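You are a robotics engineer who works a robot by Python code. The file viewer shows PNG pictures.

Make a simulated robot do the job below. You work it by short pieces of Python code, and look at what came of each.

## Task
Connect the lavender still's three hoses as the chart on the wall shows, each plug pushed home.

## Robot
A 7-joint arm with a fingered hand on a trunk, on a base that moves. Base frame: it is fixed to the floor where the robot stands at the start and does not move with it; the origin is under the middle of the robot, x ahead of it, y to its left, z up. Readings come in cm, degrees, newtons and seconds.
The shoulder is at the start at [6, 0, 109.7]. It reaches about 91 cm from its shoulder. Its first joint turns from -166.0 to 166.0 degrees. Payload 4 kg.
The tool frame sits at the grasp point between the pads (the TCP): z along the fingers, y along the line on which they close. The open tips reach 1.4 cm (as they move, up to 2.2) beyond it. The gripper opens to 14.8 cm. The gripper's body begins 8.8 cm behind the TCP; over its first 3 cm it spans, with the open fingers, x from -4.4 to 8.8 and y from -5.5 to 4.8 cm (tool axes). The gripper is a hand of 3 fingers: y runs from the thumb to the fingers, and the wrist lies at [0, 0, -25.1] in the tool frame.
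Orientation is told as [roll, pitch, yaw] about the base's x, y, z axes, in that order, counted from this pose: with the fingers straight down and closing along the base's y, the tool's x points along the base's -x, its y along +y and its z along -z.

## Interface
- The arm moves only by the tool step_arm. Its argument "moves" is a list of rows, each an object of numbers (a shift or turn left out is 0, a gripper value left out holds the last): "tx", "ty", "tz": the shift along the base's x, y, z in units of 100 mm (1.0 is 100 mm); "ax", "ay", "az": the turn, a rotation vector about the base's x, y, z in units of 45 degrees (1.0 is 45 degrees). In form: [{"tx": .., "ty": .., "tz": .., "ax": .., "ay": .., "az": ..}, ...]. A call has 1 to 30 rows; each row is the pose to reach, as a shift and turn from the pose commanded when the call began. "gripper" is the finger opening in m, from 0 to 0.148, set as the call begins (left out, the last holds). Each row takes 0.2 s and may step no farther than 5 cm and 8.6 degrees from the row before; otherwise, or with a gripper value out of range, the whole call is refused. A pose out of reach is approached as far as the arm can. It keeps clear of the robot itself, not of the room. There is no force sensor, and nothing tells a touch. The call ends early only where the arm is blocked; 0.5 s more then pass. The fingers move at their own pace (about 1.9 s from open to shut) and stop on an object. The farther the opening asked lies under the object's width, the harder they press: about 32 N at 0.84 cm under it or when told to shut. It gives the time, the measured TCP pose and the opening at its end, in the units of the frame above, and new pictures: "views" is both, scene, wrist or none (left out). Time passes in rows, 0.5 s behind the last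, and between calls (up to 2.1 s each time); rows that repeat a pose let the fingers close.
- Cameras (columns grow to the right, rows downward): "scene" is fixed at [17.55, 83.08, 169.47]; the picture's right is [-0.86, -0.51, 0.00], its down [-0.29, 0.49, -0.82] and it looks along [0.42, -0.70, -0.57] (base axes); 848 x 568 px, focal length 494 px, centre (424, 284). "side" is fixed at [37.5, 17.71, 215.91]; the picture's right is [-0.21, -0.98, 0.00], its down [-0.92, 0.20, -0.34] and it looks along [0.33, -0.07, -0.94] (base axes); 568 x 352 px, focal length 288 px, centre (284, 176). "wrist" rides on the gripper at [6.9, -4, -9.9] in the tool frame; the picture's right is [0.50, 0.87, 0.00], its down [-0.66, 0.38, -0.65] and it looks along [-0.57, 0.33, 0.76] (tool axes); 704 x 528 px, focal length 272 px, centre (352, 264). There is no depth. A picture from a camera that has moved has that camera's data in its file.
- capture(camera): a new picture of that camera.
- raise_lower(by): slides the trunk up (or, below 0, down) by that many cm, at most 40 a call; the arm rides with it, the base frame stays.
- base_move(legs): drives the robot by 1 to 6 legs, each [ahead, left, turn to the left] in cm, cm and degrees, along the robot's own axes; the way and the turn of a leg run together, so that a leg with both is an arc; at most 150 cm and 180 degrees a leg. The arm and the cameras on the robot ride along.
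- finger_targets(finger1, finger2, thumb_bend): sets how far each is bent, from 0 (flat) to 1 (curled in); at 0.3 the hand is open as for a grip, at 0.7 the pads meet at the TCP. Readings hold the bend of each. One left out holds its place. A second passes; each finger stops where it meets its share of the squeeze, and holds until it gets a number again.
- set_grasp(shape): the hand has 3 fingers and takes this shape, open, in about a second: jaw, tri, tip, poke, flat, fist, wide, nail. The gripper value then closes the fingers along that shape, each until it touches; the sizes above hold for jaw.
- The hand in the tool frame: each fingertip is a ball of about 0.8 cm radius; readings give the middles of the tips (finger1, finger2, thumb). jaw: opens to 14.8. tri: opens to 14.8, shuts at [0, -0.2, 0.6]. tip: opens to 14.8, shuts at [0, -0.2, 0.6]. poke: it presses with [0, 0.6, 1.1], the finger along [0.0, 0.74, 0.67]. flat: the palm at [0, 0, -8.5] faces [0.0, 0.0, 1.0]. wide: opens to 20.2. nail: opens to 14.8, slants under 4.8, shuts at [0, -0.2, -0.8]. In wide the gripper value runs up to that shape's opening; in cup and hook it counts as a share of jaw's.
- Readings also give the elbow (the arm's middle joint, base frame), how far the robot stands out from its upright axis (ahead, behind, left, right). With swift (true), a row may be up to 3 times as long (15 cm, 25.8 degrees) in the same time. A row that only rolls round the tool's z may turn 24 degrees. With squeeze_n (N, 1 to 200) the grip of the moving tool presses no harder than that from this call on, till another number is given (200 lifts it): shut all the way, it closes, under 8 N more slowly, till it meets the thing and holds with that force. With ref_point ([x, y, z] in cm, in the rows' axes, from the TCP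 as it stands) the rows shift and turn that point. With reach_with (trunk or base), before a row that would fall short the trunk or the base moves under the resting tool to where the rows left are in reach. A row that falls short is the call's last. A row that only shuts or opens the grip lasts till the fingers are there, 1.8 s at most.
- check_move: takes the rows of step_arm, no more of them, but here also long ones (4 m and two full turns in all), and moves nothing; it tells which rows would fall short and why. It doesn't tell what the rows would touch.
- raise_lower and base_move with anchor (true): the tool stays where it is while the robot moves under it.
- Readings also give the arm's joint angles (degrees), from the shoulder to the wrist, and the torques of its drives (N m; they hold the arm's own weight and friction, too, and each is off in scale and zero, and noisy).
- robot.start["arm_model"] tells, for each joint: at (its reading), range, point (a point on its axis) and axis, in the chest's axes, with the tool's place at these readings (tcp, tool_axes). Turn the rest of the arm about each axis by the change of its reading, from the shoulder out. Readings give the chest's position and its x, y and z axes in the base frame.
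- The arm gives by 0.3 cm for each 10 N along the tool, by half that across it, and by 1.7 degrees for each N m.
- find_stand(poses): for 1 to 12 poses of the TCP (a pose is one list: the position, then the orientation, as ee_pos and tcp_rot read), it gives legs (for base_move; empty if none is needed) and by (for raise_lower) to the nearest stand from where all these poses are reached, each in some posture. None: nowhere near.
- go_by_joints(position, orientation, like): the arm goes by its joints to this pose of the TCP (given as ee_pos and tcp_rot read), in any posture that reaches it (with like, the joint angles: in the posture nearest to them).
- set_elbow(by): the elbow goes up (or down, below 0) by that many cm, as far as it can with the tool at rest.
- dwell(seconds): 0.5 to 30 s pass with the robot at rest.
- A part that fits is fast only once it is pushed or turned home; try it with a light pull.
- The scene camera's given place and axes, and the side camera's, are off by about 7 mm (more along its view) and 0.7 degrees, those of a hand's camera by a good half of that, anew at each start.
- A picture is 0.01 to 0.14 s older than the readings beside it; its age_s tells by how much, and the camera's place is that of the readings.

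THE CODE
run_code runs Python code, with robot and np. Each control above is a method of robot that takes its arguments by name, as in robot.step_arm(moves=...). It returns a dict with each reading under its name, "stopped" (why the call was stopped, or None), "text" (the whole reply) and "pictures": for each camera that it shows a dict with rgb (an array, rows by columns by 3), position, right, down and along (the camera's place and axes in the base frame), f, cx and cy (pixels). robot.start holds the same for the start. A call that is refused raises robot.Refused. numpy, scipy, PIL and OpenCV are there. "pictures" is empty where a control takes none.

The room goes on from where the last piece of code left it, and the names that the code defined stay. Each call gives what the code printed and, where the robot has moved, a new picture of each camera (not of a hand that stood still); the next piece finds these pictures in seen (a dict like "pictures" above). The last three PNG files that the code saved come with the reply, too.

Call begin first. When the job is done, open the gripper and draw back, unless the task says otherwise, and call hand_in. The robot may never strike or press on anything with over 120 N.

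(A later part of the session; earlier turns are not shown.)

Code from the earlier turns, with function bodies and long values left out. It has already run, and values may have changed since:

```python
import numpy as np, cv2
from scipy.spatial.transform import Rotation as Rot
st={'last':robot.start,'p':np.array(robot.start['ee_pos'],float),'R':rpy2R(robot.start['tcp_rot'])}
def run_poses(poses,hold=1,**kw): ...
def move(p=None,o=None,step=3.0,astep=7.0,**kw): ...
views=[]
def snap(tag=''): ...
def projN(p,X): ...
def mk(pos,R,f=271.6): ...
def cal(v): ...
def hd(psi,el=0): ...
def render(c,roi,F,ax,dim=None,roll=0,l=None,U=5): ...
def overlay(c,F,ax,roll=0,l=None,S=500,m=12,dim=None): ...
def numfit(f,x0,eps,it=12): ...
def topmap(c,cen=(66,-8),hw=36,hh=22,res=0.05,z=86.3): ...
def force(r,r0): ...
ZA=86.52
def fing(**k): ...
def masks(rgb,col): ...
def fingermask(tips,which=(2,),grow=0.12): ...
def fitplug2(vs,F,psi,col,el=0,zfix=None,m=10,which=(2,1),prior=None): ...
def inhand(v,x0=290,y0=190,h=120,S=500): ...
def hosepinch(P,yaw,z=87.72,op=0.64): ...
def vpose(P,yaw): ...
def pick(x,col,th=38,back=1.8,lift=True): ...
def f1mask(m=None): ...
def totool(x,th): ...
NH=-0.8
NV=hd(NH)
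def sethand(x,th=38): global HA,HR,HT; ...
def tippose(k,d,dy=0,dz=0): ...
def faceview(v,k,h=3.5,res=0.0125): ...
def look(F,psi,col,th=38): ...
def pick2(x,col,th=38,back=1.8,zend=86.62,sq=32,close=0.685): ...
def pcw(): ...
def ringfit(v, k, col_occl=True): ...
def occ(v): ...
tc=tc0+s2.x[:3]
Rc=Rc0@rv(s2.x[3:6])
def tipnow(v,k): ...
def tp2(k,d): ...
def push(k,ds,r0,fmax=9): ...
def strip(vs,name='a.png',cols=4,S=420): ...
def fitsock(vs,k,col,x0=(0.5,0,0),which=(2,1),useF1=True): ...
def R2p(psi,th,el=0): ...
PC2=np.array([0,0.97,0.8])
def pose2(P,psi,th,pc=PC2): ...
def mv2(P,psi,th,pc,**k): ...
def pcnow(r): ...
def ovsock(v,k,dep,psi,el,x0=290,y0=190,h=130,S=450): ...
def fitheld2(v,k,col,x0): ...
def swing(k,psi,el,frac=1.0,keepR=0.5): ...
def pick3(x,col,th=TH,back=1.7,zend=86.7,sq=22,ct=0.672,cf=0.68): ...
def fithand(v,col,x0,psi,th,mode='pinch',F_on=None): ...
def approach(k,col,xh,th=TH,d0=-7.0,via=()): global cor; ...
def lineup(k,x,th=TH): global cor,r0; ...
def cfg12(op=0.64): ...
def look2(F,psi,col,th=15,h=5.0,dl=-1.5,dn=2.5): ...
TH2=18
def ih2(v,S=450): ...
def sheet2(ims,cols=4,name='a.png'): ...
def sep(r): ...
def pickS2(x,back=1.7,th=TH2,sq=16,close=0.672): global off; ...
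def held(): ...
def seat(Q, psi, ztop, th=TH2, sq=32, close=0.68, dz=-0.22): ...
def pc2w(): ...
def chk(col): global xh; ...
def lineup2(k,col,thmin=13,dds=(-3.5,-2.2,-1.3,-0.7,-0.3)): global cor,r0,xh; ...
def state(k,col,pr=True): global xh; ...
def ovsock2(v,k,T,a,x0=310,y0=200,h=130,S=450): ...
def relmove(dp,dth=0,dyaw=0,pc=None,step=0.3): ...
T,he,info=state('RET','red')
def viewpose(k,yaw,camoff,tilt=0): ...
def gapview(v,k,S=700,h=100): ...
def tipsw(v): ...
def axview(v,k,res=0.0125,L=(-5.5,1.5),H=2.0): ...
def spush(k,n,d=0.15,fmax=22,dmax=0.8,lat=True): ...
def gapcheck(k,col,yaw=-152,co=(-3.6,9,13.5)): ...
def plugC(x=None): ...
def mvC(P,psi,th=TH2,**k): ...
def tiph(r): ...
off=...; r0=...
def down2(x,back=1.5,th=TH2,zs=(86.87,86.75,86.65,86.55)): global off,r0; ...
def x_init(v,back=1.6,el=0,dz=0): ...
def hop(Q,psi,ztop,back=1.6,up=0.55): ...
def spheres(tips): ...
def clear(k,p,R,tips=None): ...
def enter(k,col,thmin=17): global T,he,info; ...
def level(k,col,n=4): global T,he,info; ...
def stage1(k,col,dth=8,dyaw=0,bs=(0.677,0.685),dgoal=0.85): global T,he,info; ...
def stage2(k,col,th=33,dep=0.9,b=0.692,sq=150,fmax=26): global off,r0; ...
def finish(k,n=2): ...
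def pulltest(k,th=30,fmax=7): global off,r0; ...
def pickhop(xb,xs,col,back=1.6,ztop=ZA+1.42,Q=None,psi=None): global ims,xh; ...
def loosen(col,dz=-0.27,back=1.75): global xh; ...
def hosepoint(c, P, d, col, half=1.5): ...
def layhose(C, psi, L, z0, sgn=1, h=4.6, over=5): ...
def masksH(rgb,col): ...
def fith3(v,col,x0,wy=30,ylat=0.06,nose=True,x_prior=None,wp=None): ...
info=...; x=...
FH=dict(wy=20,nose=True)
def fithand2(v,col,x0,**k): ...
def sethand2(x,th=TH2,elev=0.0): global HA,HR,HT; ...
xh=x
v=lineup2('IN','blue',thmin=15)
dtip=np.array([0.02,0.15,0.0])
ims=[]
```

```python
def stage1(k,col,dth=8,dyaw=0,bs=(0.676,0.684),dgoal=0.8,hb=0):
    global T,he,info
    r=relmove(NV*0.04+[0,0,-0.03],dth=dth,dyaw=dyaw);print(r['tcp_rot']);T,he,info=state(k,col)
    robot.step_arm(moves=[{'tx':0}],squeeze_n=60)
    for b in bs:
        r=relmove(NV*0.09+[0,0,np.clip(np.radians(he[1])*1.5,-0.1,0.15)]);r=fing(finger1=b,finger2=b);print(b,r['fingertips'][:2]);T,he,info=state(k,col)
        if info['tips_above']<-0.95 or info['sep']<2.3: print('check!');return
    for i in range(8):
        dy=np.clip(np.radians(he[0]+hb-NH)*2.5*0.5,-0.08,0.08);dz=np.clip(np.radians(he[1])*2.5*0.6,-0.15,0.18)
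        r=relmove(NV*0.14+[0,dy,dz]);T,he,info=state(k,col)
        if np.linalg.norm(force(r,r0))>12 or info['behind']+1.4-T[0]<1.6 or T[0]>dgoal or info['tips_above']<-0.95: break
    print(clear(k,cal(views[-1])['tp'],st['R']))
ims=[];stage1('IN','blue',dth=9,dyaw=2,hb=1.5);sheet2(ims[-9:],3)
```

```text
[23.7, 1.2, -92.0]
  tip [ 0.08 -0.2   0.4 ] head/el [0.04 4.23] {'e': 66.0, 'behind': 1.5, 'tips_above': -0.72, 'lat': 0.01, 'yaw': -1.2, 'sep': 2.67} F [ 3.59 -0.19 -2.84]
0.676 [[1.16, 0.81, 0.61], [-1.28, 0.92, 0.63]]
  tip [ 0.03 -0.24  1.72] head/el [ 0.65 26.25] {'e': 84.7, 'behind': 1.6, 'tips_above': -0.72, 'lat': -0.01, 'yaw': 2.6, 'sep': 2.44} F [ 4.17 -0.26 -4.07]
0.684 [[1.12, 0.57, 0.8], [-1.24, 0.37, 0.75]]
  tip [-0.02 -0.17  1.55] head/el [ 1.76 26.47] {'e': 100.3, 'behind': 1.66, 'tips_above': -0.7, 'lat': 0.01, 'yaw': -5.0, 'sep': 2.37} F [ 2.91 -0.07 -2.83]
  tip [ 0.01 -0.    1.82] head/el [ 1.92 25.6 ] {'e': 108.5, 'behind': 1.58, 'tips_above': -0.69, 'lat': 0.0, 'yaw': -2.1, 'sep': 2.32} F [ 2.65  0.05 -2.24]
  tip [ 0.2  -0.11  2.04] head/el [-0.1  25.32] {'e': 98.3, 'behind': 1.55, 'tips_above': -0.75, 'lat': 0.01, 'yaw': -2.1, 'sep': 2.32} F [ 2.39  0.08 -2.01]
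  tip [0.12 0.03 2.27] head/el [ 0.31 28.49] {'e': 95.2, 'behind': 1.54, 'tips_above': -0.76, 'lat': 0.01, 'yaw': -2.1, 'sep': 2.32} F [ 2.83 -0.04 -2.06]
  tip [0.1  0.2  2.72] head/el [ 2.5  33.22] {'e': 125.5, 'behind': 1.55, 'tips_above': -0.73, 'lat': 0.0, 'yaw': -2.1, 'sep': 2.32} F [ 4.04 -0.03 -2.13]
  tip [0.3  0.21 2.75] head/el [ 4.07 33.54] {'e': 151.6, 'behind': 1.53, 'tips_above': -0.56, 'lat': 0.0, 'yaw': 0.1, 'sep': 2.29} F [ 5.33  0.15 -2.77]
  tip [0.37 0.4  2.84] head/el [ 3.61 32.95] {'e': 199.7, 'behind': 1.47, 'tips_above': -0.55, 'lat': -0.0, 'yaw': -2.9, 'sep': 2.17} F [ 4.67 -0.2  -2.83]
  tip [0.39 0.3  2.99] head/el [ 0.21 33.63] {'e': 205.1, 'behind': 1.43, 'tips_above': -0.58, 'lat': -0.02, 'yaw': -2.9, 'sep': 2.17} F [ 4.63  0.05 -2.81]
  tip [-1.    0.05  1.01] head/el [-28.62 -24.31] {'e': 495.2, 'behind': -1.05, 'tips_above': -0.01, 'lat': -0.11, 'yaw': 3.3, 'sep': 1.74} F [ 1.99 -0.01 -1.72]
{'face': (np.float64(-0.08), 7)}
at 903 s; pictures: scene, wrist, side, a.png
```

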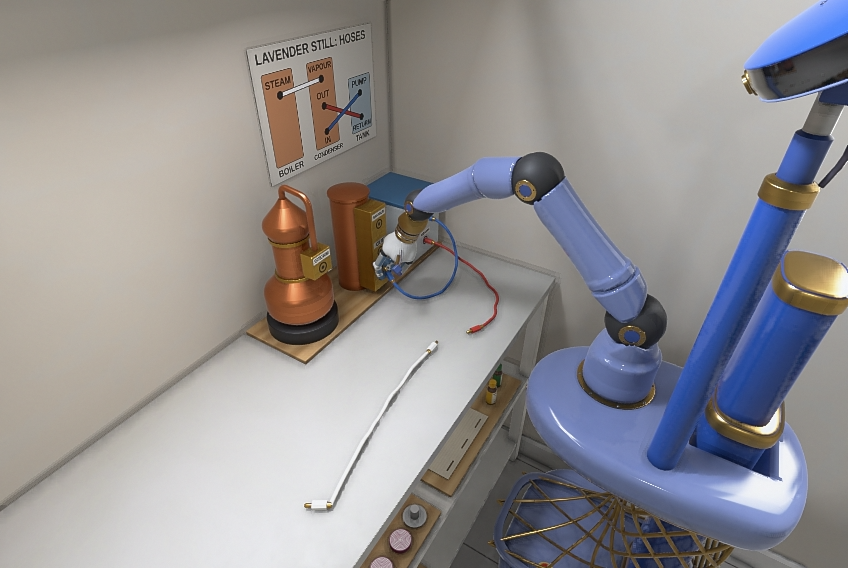

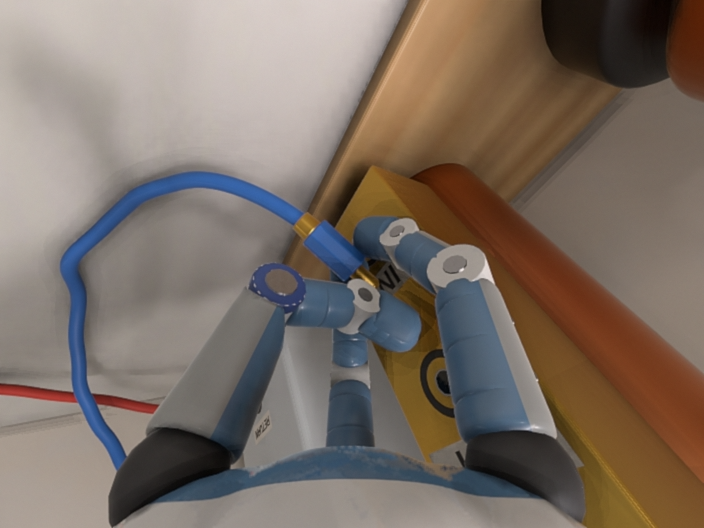

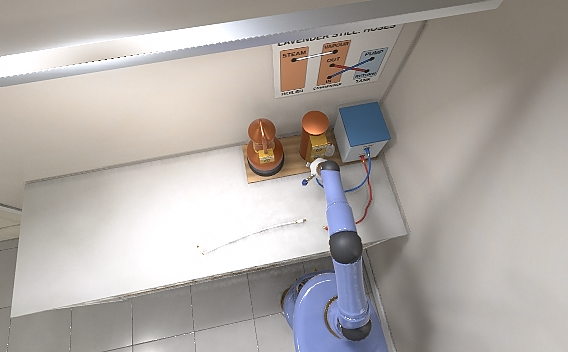

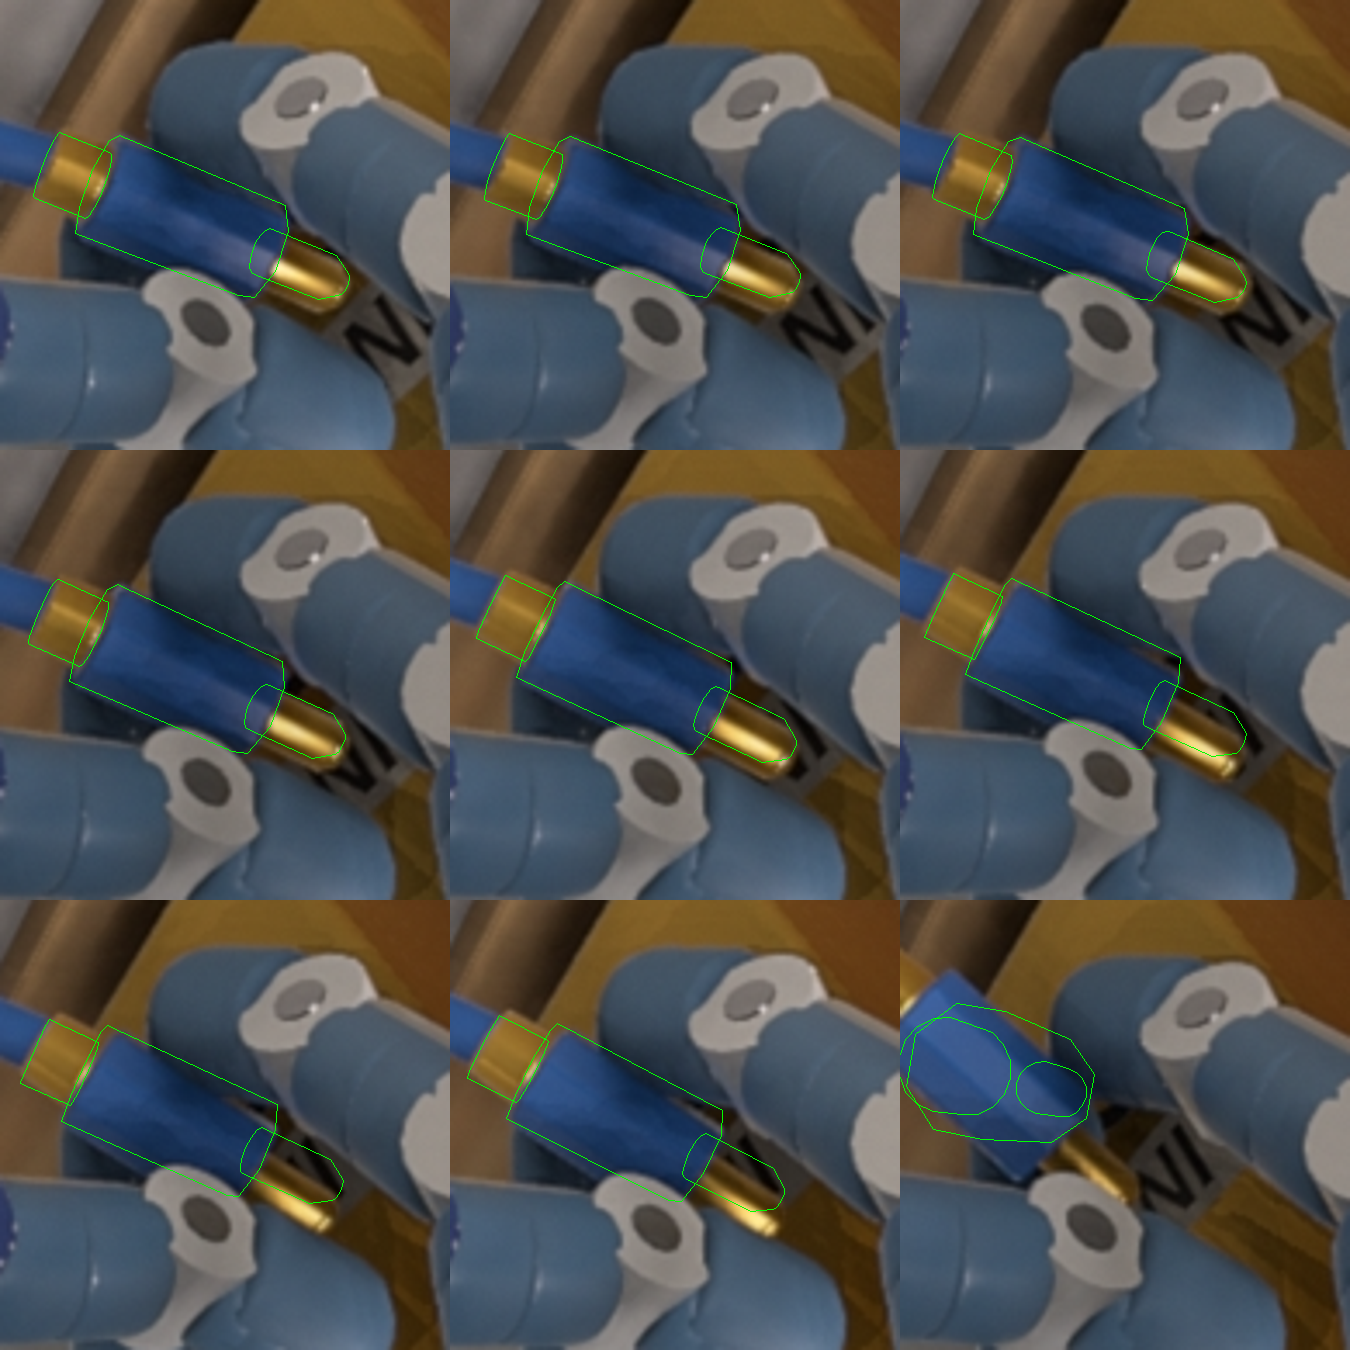

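```python
ims=[]
P=pc2w();print(P)
r=relmove([-2.0,0,-2.0],step=0.6);ims.append(inhand(snap(),250,170,200,450))
r=relmove([-3,0,-(pc2w()[2]-88.0)],dth=-5,step=0.8);ims.append(inhand(snap(),250,170,200,450))
r=relmove([-1,0,-0.9],step=0.5);ims.append(inhand(snap(),250,170,200,450));print(tiph(r))
sheet2(ims,3)
```

```text
[81.93 -6.2  93.79]
[1.39 1.27]
at 908 s; pictures: scene, wrist, side, a.png
```

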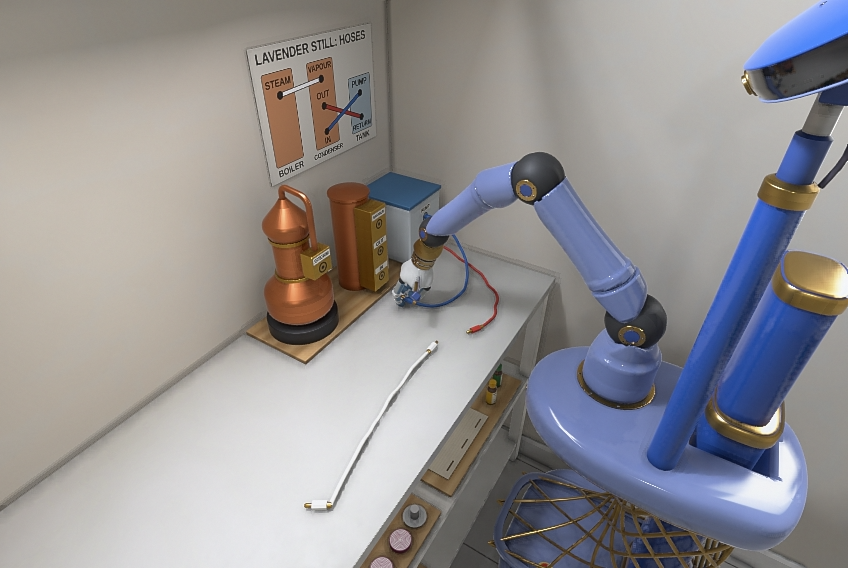

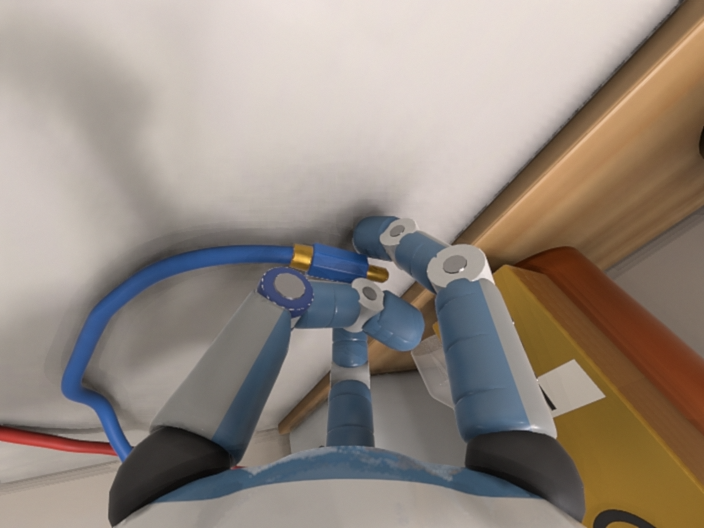

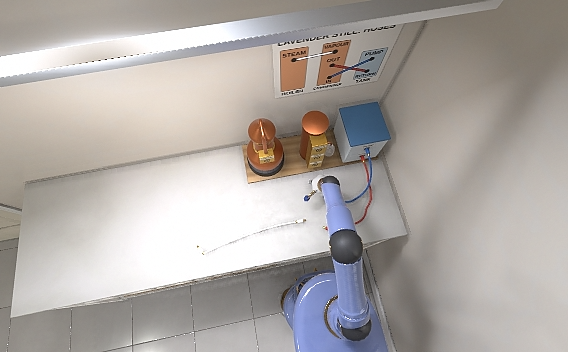

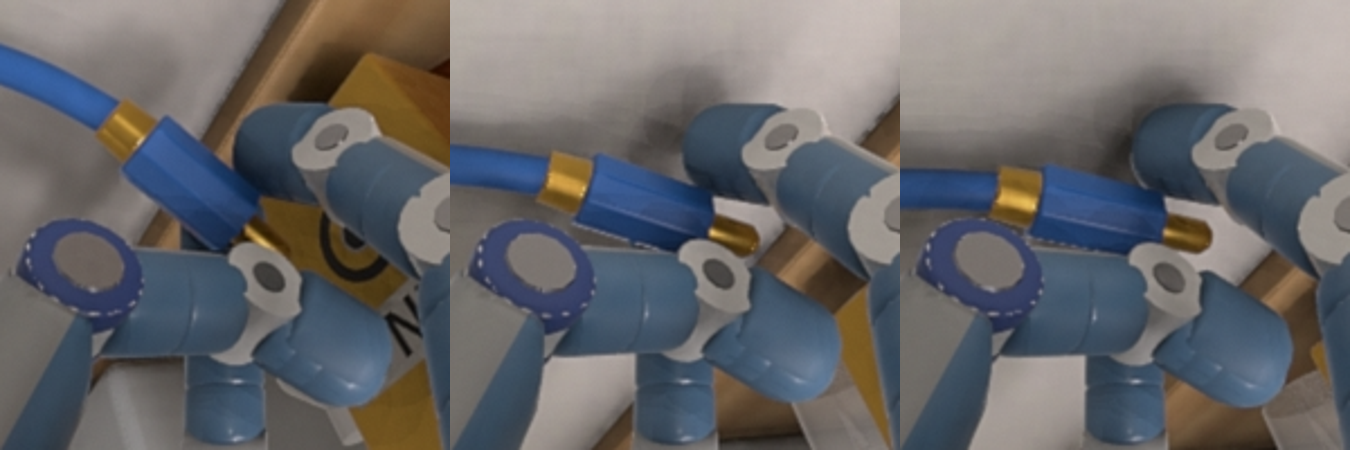

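```python
ims=[]
def fitfree(col,x0):
    global xh
    v=snap();x,info,c=fith3(v,col,x0,wy=60,ylat=0.1,nose=True);x,info,c=fith3(v,col,x,wy=60,ylat=0.1,nose=True);xh=x;print(x,info);ims.append(overlay(c,x[:3],hd(x[3],x[4]),S=450))
fitfree('blue',[0.0,0,1.3,0,15])
r=relmove([-1.2,0,0],step=0.4)
fitfree('blue',xh+[0.9,0,0,0,0])
sheet2(ims,3)
```

```text
[-0.67 -0.06  1.18  4.28  8.15] {'e': 97.2, 'behind': -0.11, 'tips_above': -1.1, 'lat': -0.01, 'yaw': 1.7, 'sep': 2.03}
[-0.65 -0.05  1.18  6.53  8.09] {'e': 103.4, 'behind': -0.09, 'tips_above': -1.1, 'lat': -0.01, 'yaw': 1.7, 'sep': 2.03}
at 909 s; pictures: scene, wrist, side, a.png
```

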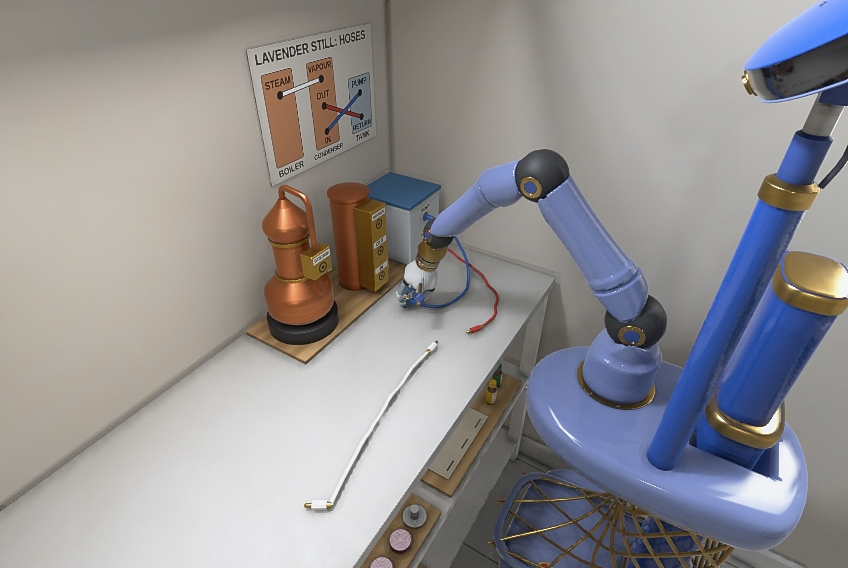

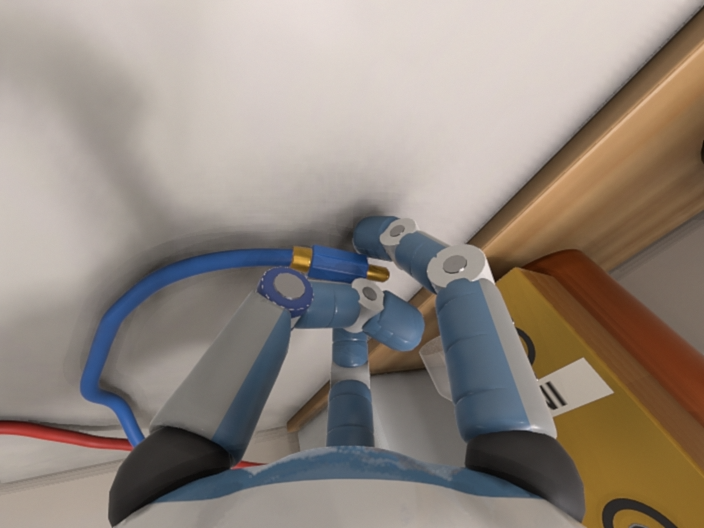

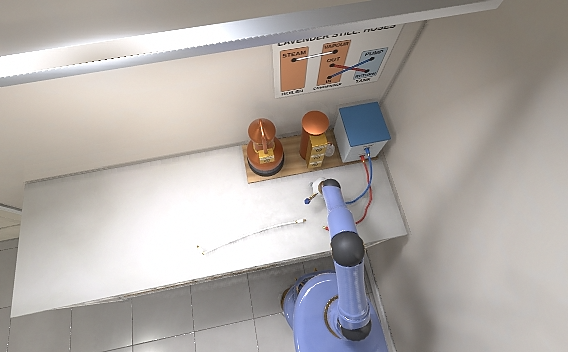

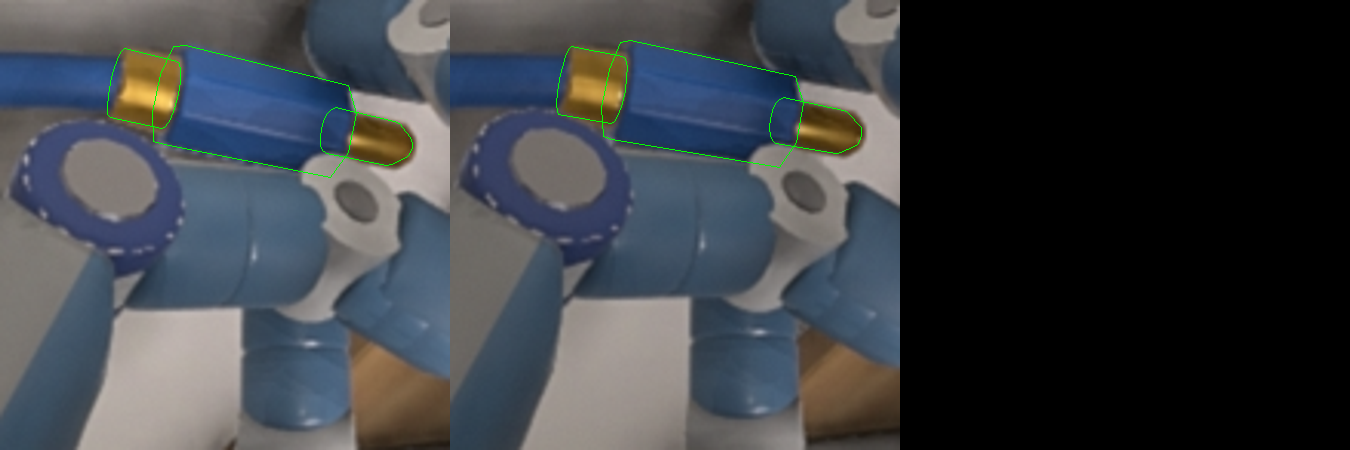

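```python
ims=[]
for P,psi in (((67,-5,87.15),15),((62,-4.5,87.15),45),((58.6,-5.3,87.15),68)):
    r=mv2(P,psi,TH2,PC2,step=1.0,astep=5);ims.append(inhand(snap(),250,170,200,450));print(tiph(r))
r=fing(finger1=0.635,finger2=0.635)
r=move(st['p']+[0,0,4],step=1.5)
r=move(*pose2((61,-4.5,93),70,15),step=2);v=snap()
ims.append(cv2.resize(topmap(cal(v),(57,-6),7,7,0.02),(450,450)));sheet2(ims,2)
```

```text
[1.54 1.47]
[1.54 1.45]
[1.58 1.51]
at 917 s; pictures: scene, wrist, side, a.png
```

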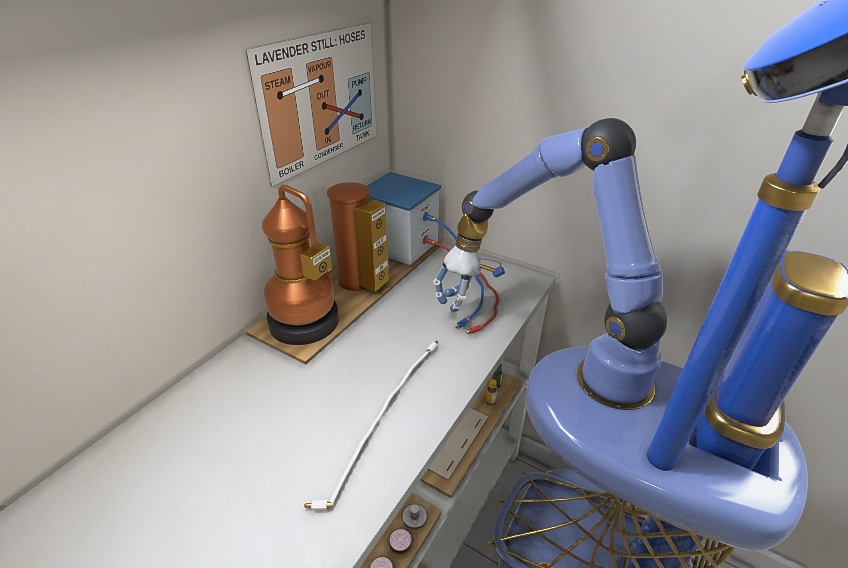

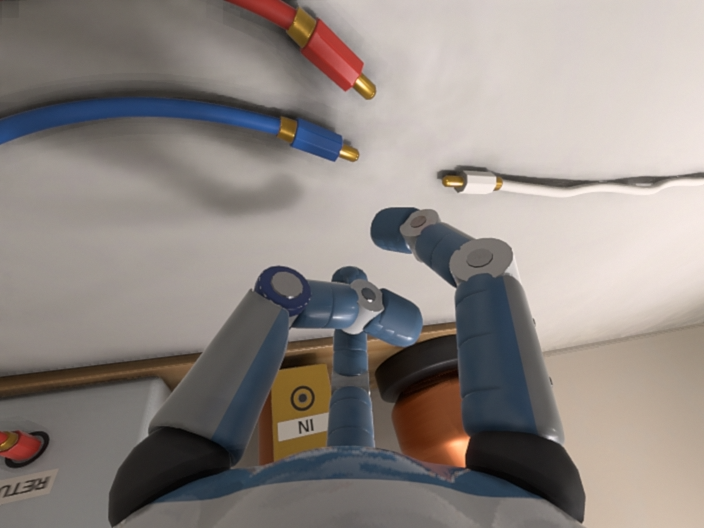

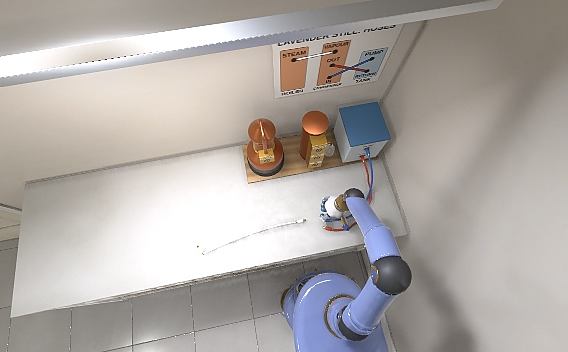

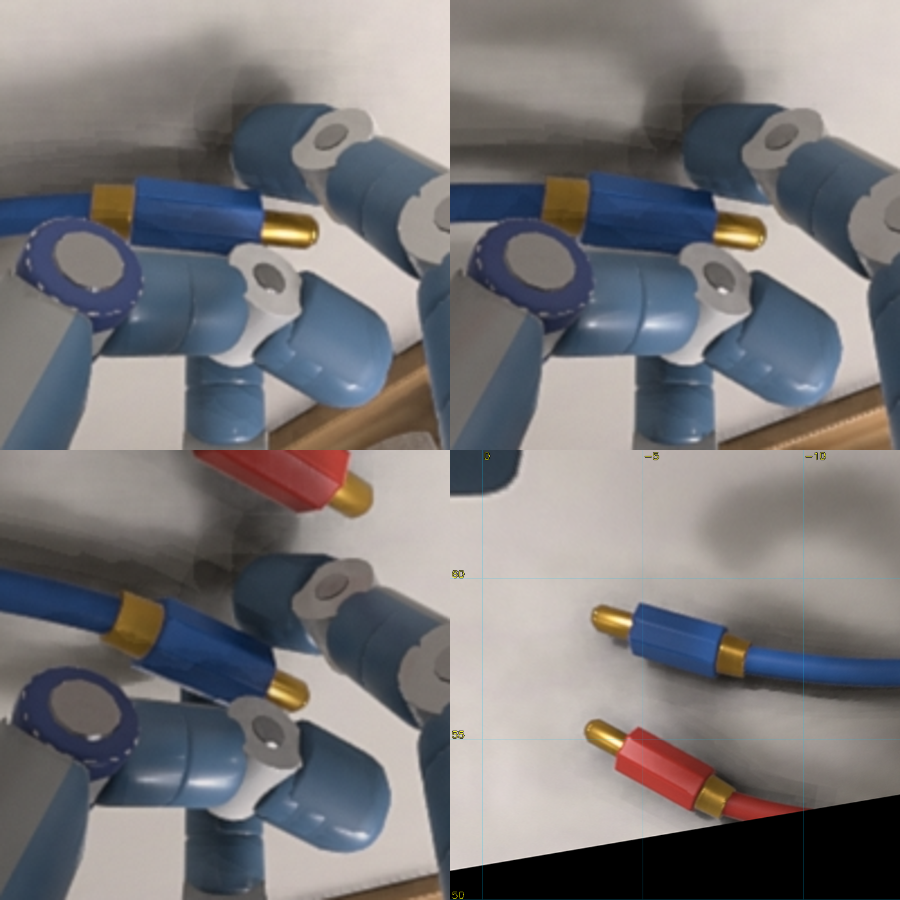

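```python
THP=27
def hop(Q,psi,ztop,back=1.6,up=0.55,end=0.05):
    T=np.array(st['last']['fingertips'][:2]).mean(0);pc=np.array([T[0],PC2[1],PC2[2]])
    P0=st['p']+st['R']@pc+off;dz=ztop-ZA
    P1=np.array([Q[0],Q[1],0])+(1.325-back)*hd(psi);P1[2]=P0[2]+dz
    psi0=np.degrees(np.arctan2(st['R'][1,1],st['R'][0,1]));psi0+=360*np.round((psi-psi0)/360)
    L=[(P0+[0,0,0.7],psi0),(P0+[0,0,dz+up],psi0)]
    n=max(2,int(np.ceil(max(np.linalg.norm(P1[:2]-P0[:2])/1.3,abs(psi-psi0)/7))))
    for i in range(1,n+1): L.append((P0+[0,0,dz]+(P1-P0-[0,0,dz])*i/n+[0,0,up],psi0+(psi-psi0)*i/n))
    L+=[(P1+[0,0,up],psi),(P1+[0,0,(0.3+end)/2],psi),(P1+[0,0,end],psi)]
    ps_=[]
    for P,s in L:
        p,R=pose2(P,s,THP,pc);ps_.append((p-off,R))
    return run_poses(ps_)
def pickhop(xb,xs,col,back=1.6,ztop=ZA+1.42,Q=None,psi=None):
    global xh,ims
    r=fing(finger1=0.644,finger2=0.644);print(r['fingertips'])
    r=down2(xb,back,th=THP,zs=(86.87,86.76,86.68))
    robot.step_arm(moves=[{'tx':0}],squeeze_n=16)
    r=fing(finger1=0.668,finger2=0.668);print(r['fingertips'][:2],force(r,r0),tiph(r));xh=x_init(snap(),back+0.15,TH2-THP,-0.15);ok=chk(col)
    if not ok or abs(xh[3])>15: print('not hopping');return False
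    if Q is None:
        Q=xs[:3]-1.325*hd(xs[3]);psi=xs[3]+180*np.round((xb[3]-xs[3])/180)
    r=hop(Q,psi,ztop,back=xh[0]+0.15);print(r['fingertips'][:2],force(r,r0),tiph(r));xh=x_init(snap(),1.7,TH2-THP,-0.1);return chk(col)
def chk(col):
    global xh,info
    v=snap();xh,info,c=fithand2(v,col,xh);print(xh,info);ims.append(overlay(c,xh[:3],hd(xh[3],xh[4]),S=450));return info['sep']>2.4 and info['e']<170
def pseat(col,goal=-0.12,n=5,d=0.11):
    for i in range(n):
        if info['tips_above']<goal: break
        r=move(st['p']-[0,0,d],step=0.3);print(r['fingertips'][:2],force(r,r0),tiph(r))
        if not chk(col): return False
    return True
FH=dict(wy=10,nose=True);dtip=np.zeros(3)
xb,e,sd=fitplug2([v],(58.5,-4.7,ZA),76,'blue',zfix=ZA,which=(0,1,2));print(xb,e)
xs2,e,sd=fitplug2([v],(54.7,-4.5,ZA),60,'red',zfix=ZA,which=(0,1,2));print(xs2,e)
r=fing(thumb_bend=0.96)
ims=[];ok=pickhop(xb,xs2,'blue')
if ok: ok=pseat('blue')
ims.append(inhand(views[-1],280,190,170,450));sheet2(ims,3)
```

```text
[58.31 -4.93 86.52 74.59 -0.19] 127.4815830508388
[54.61 -4.63 86.53 61.89 -0.44] 197.8491658399374
[[1.73, 1.01, 0.59], [-1.58, 0.92, 0.61], [0.06, 2.59, -3.01]]
86.87 [1.32 1.32] [ 0.13 -0.07  0.08]
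86.76 [1.28 1.3 ] [-0.5   0.18  0.49]
86.68 [1.1  1.03] [ 0.29 -0.01 -3.54]
[[1.6, 0.89, 0.58], [-1.36, 0.79, 0.73]] [-3.99  0.81 -7.98] [1.45 1.29]
[  1.19   0.09  -0.29  -2.8  -13.64] {'e': 100.7, 'behind': 1.41, 'tips_above': 0.06, 'lat': 0.03, 'yaw': -0.9, 'sep': 2.97}
[[1.47, 0.72, 0.72], [-1.29, 0.27, 0.59]] [  2.65  -0.27 -12.42] [2.4 2.3]
[  1.41  -0.23  -0.32 -10.28  -9.68] {'e': 80.0, 'behind': 1.96, 'tips_above': -0.02, 'lat': 0.03, 'yaw': -9.6, 'sep': 2.8}
[[1.38, 0.72, 0.61], [-1.33, 0.34, 0.62]] [  2.37  -0.23 -11.86] [2.41 2.22]
[  1.18  -0.23  -0.05  -9.91 -11.03] {'e': 76.9, 'behind': 1.66, 'tips_above': -0.22, 'lat': 0.02, 'yaw': -7.5, 'sep': 2.74}
at 932 s; pictures: scene, wrist, side, a.png
```

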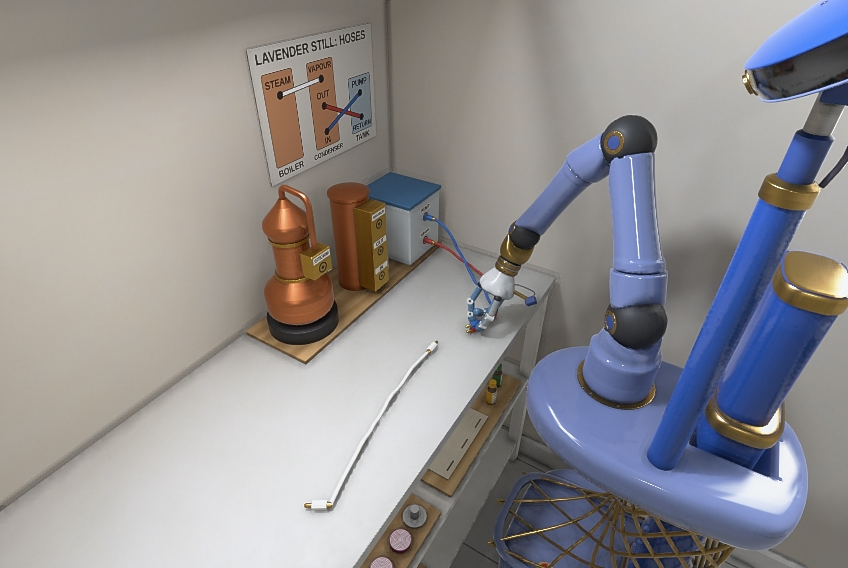

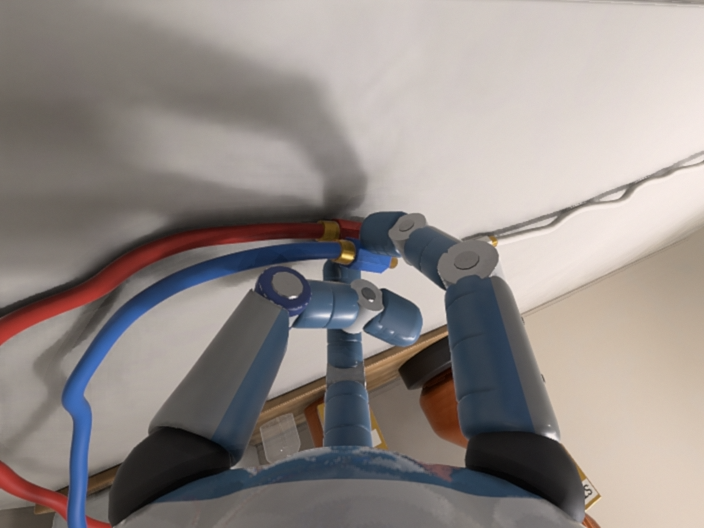

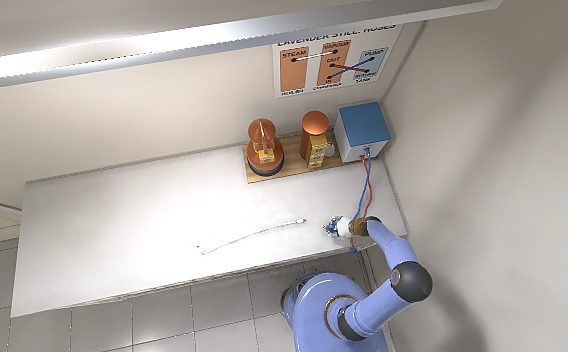

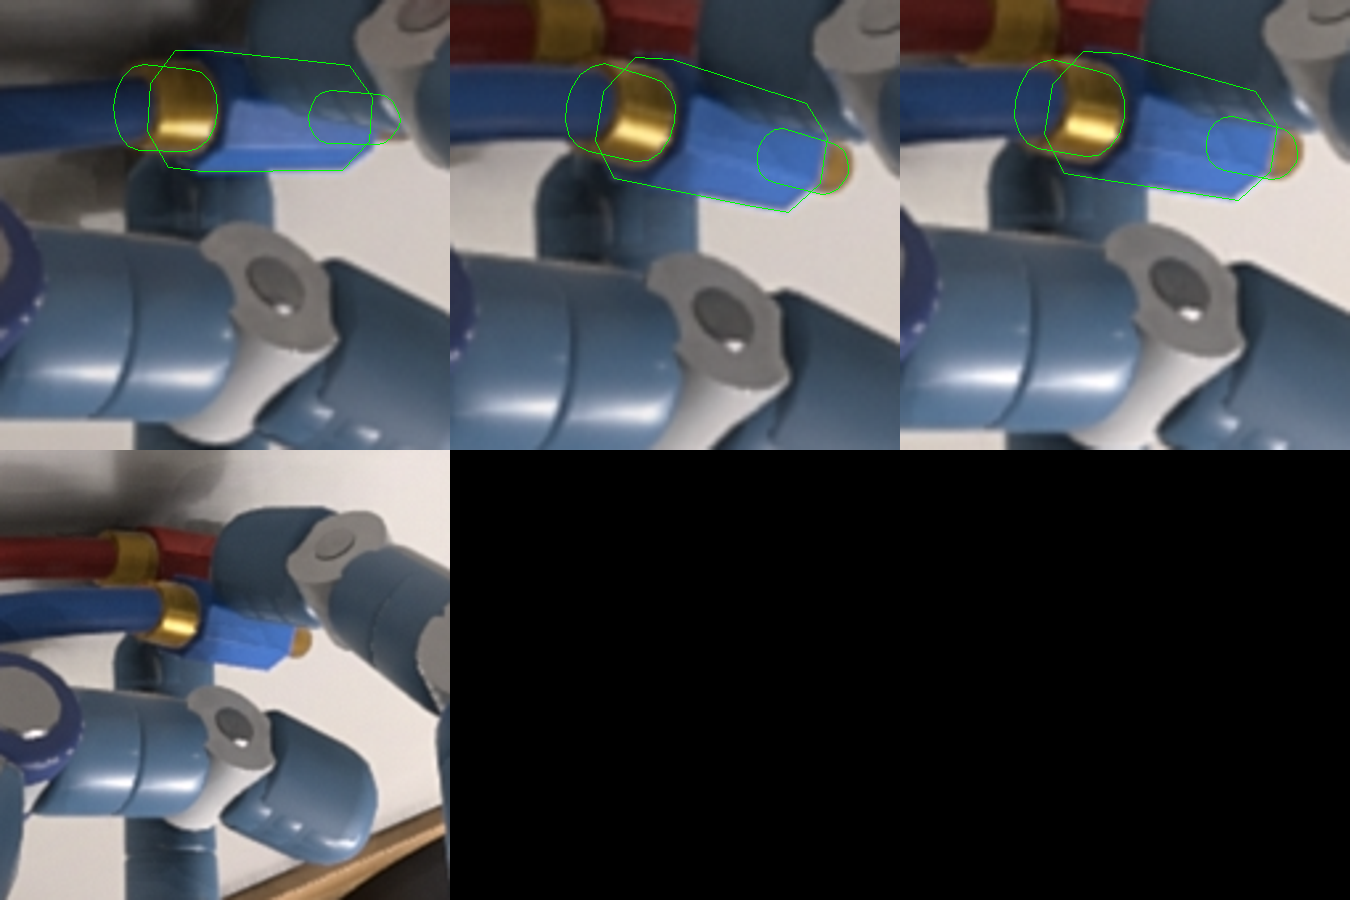

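```python
ims=[]
r=move(st['p']+[0,0,0.9],step=0.4);print(r['fingertips'][:2]);ok=chk('blue')
if ok and -0.55<info['tips_above']<-0.1:
    for P,psi in (((58,-5,89.5),48),((64,-5,90),23),((70,-6.2,91.5),2)):
        r=mvC(P,psi,th=THP-2,step=1.5,astep=6);ok=chk('blue')
        if not ok: break
sheet2(ims,2)
```

```text
[[1.41, 0.64, 0.58], [-1.33, 0.34, 0.62]]
[  1.12  -0.08  -0.11  -4.68 -10.22] {'e': 63.1, 'behind': 1.65, 'tips_above': -0.14, 'lat': 0.01, 'yaw': -5.7, 'sep': 2.76}
[ 1.13 -0.08 -0.09 -4.67 -9.48] {'e': 67.3, 'behind': 1.65, 'tips_above': -0.14, 'lat': 0.01, 'yaw': -5.7, 'sep': 2.76}
[ 1.12 -0.08 -0.06 -4.71 -8.91] {'e': 70.9, 'behind': 1.64, 'tips_above': -0.15, 'lat': 0.01, 'yaw': -5.7, 'sep': 2.76}
[ 1.15 -0.08 -0.   -4.28 -6.6 ] {'e': 68.1, 'behind': 1.67, 'tips_above': -0.15, 'lat': 0.01, 'yaw': -5.7, 'sep': 2.76}
at 937 s; pictures: scene, wrist, side, a.png
```

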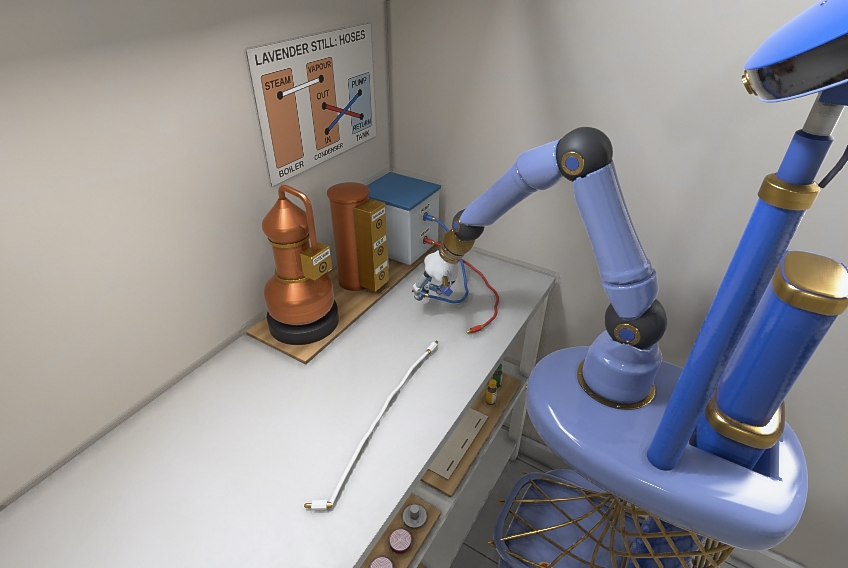

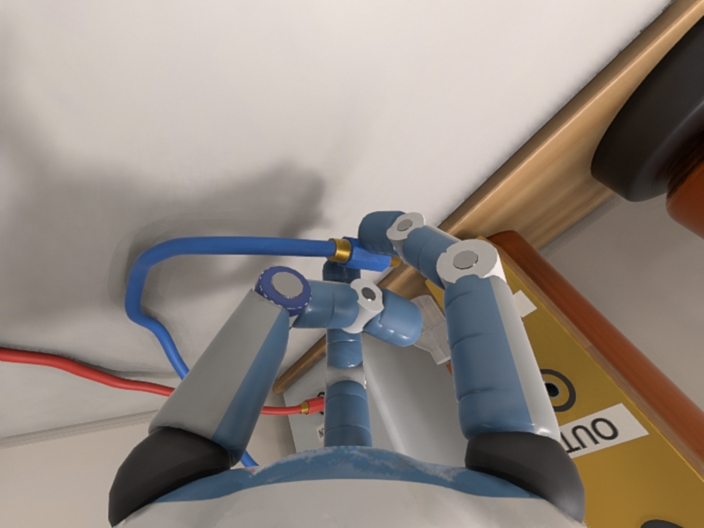

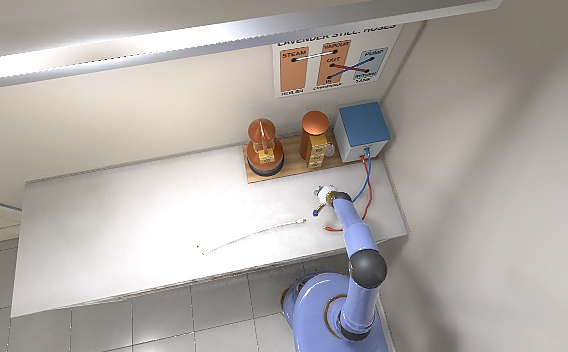

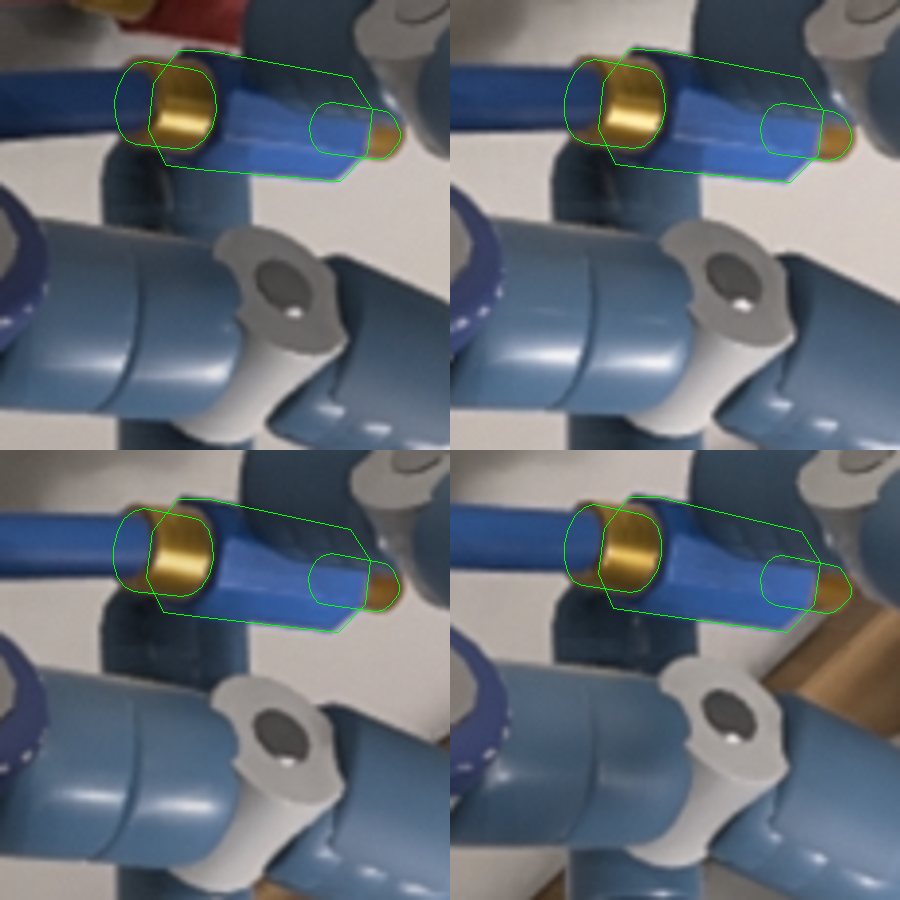

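```python
def tipof(x): return x[:3]+1.4*hd(x[3],x[4])
for q in views[-3:]:
    a=fith3(q,'blue',xh,wy=10,nose=True)[0];b=fith3(q,'blue',xh,wy=10,nose=False)[0];print(a,b,tipof(a)-tipof(b))
FH['nose']=False
v=lineup2('IN','blue',thmin=20)
```

```text
[ 1.13 -0.08 -0.08 -4.62 -9.3 ] [ 1.11 -0.12 -0.07 -5.59 -9.21] [ 0.02  0.06 -0.02]
[ 1.13 -0.08 -0.06 -4.72 -8.83] [ 1.11 -0.12 -0.05 -5.62 -8.71] [ 0.02  0.06 -0.01]
[ 1.15 -0.08 -0.   -4.28 -6.6 ] [ 1.1  -0.12  0.01 -5.76 -7.13] [0.06 0.07 0.  ]
-3.5 tip [-3.55  0.04 -0.09] head/el [-2.58  0.1 ] [ 1.08 -0.13  0.04 -6.32 -6.22] {'e': 51.5, 'behind': 1.6, 'tips_above': -0.18, 'lat': 0.0, 'yaw': -5.7, 'sep': 2.76}
-2.2 tip [-2.3  -0.1   0.16] head/el [-1.21 -0.11] [ 1.08 -0.13  0.05 -6.42 -6.07] {'e': 52.0, 'behind': 1.59, 'tips_above': -0.17, 'lat': 0.0, 'yaw': -5.7, 'sep': 2.76}
-1.3 tip [-1.31  0.04  0.08] head/el [-0.72 -0.1 ] [ 1.08 -0.13  0.05 -6.42 -6.07] {'e': 58.2, 'behind': 1.59, 'tips_above': -0.17, 'lat': 0.0, 'yaw': -5.7, 'sep': 2.76}
-0.7 tip [-0.66  0.08 -0.03] head/el [-0.25  0.46] [ 1.1  -0.12  0.05 -5.89 -5.41] {'e': 63.4, 'behind': 1.62, 'tips_above': -0.17, 'lat': 0.01, 'yaw': -5.7, 'sep': 2.76}
-0.3 tip [-0.28  0.08  0.02] head/el [-0.7   0.43] [ 1.1  -0.12  0.07 -5.95 -5.1 ] {'e': 62.0, 'behind': 1.62, 'tips_above': -0.17, 'lat': 0.01, 'yaw': -5.7, 'sep': 2.76}
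at 942 s; pictures: scene, wrist, side, a.png
```

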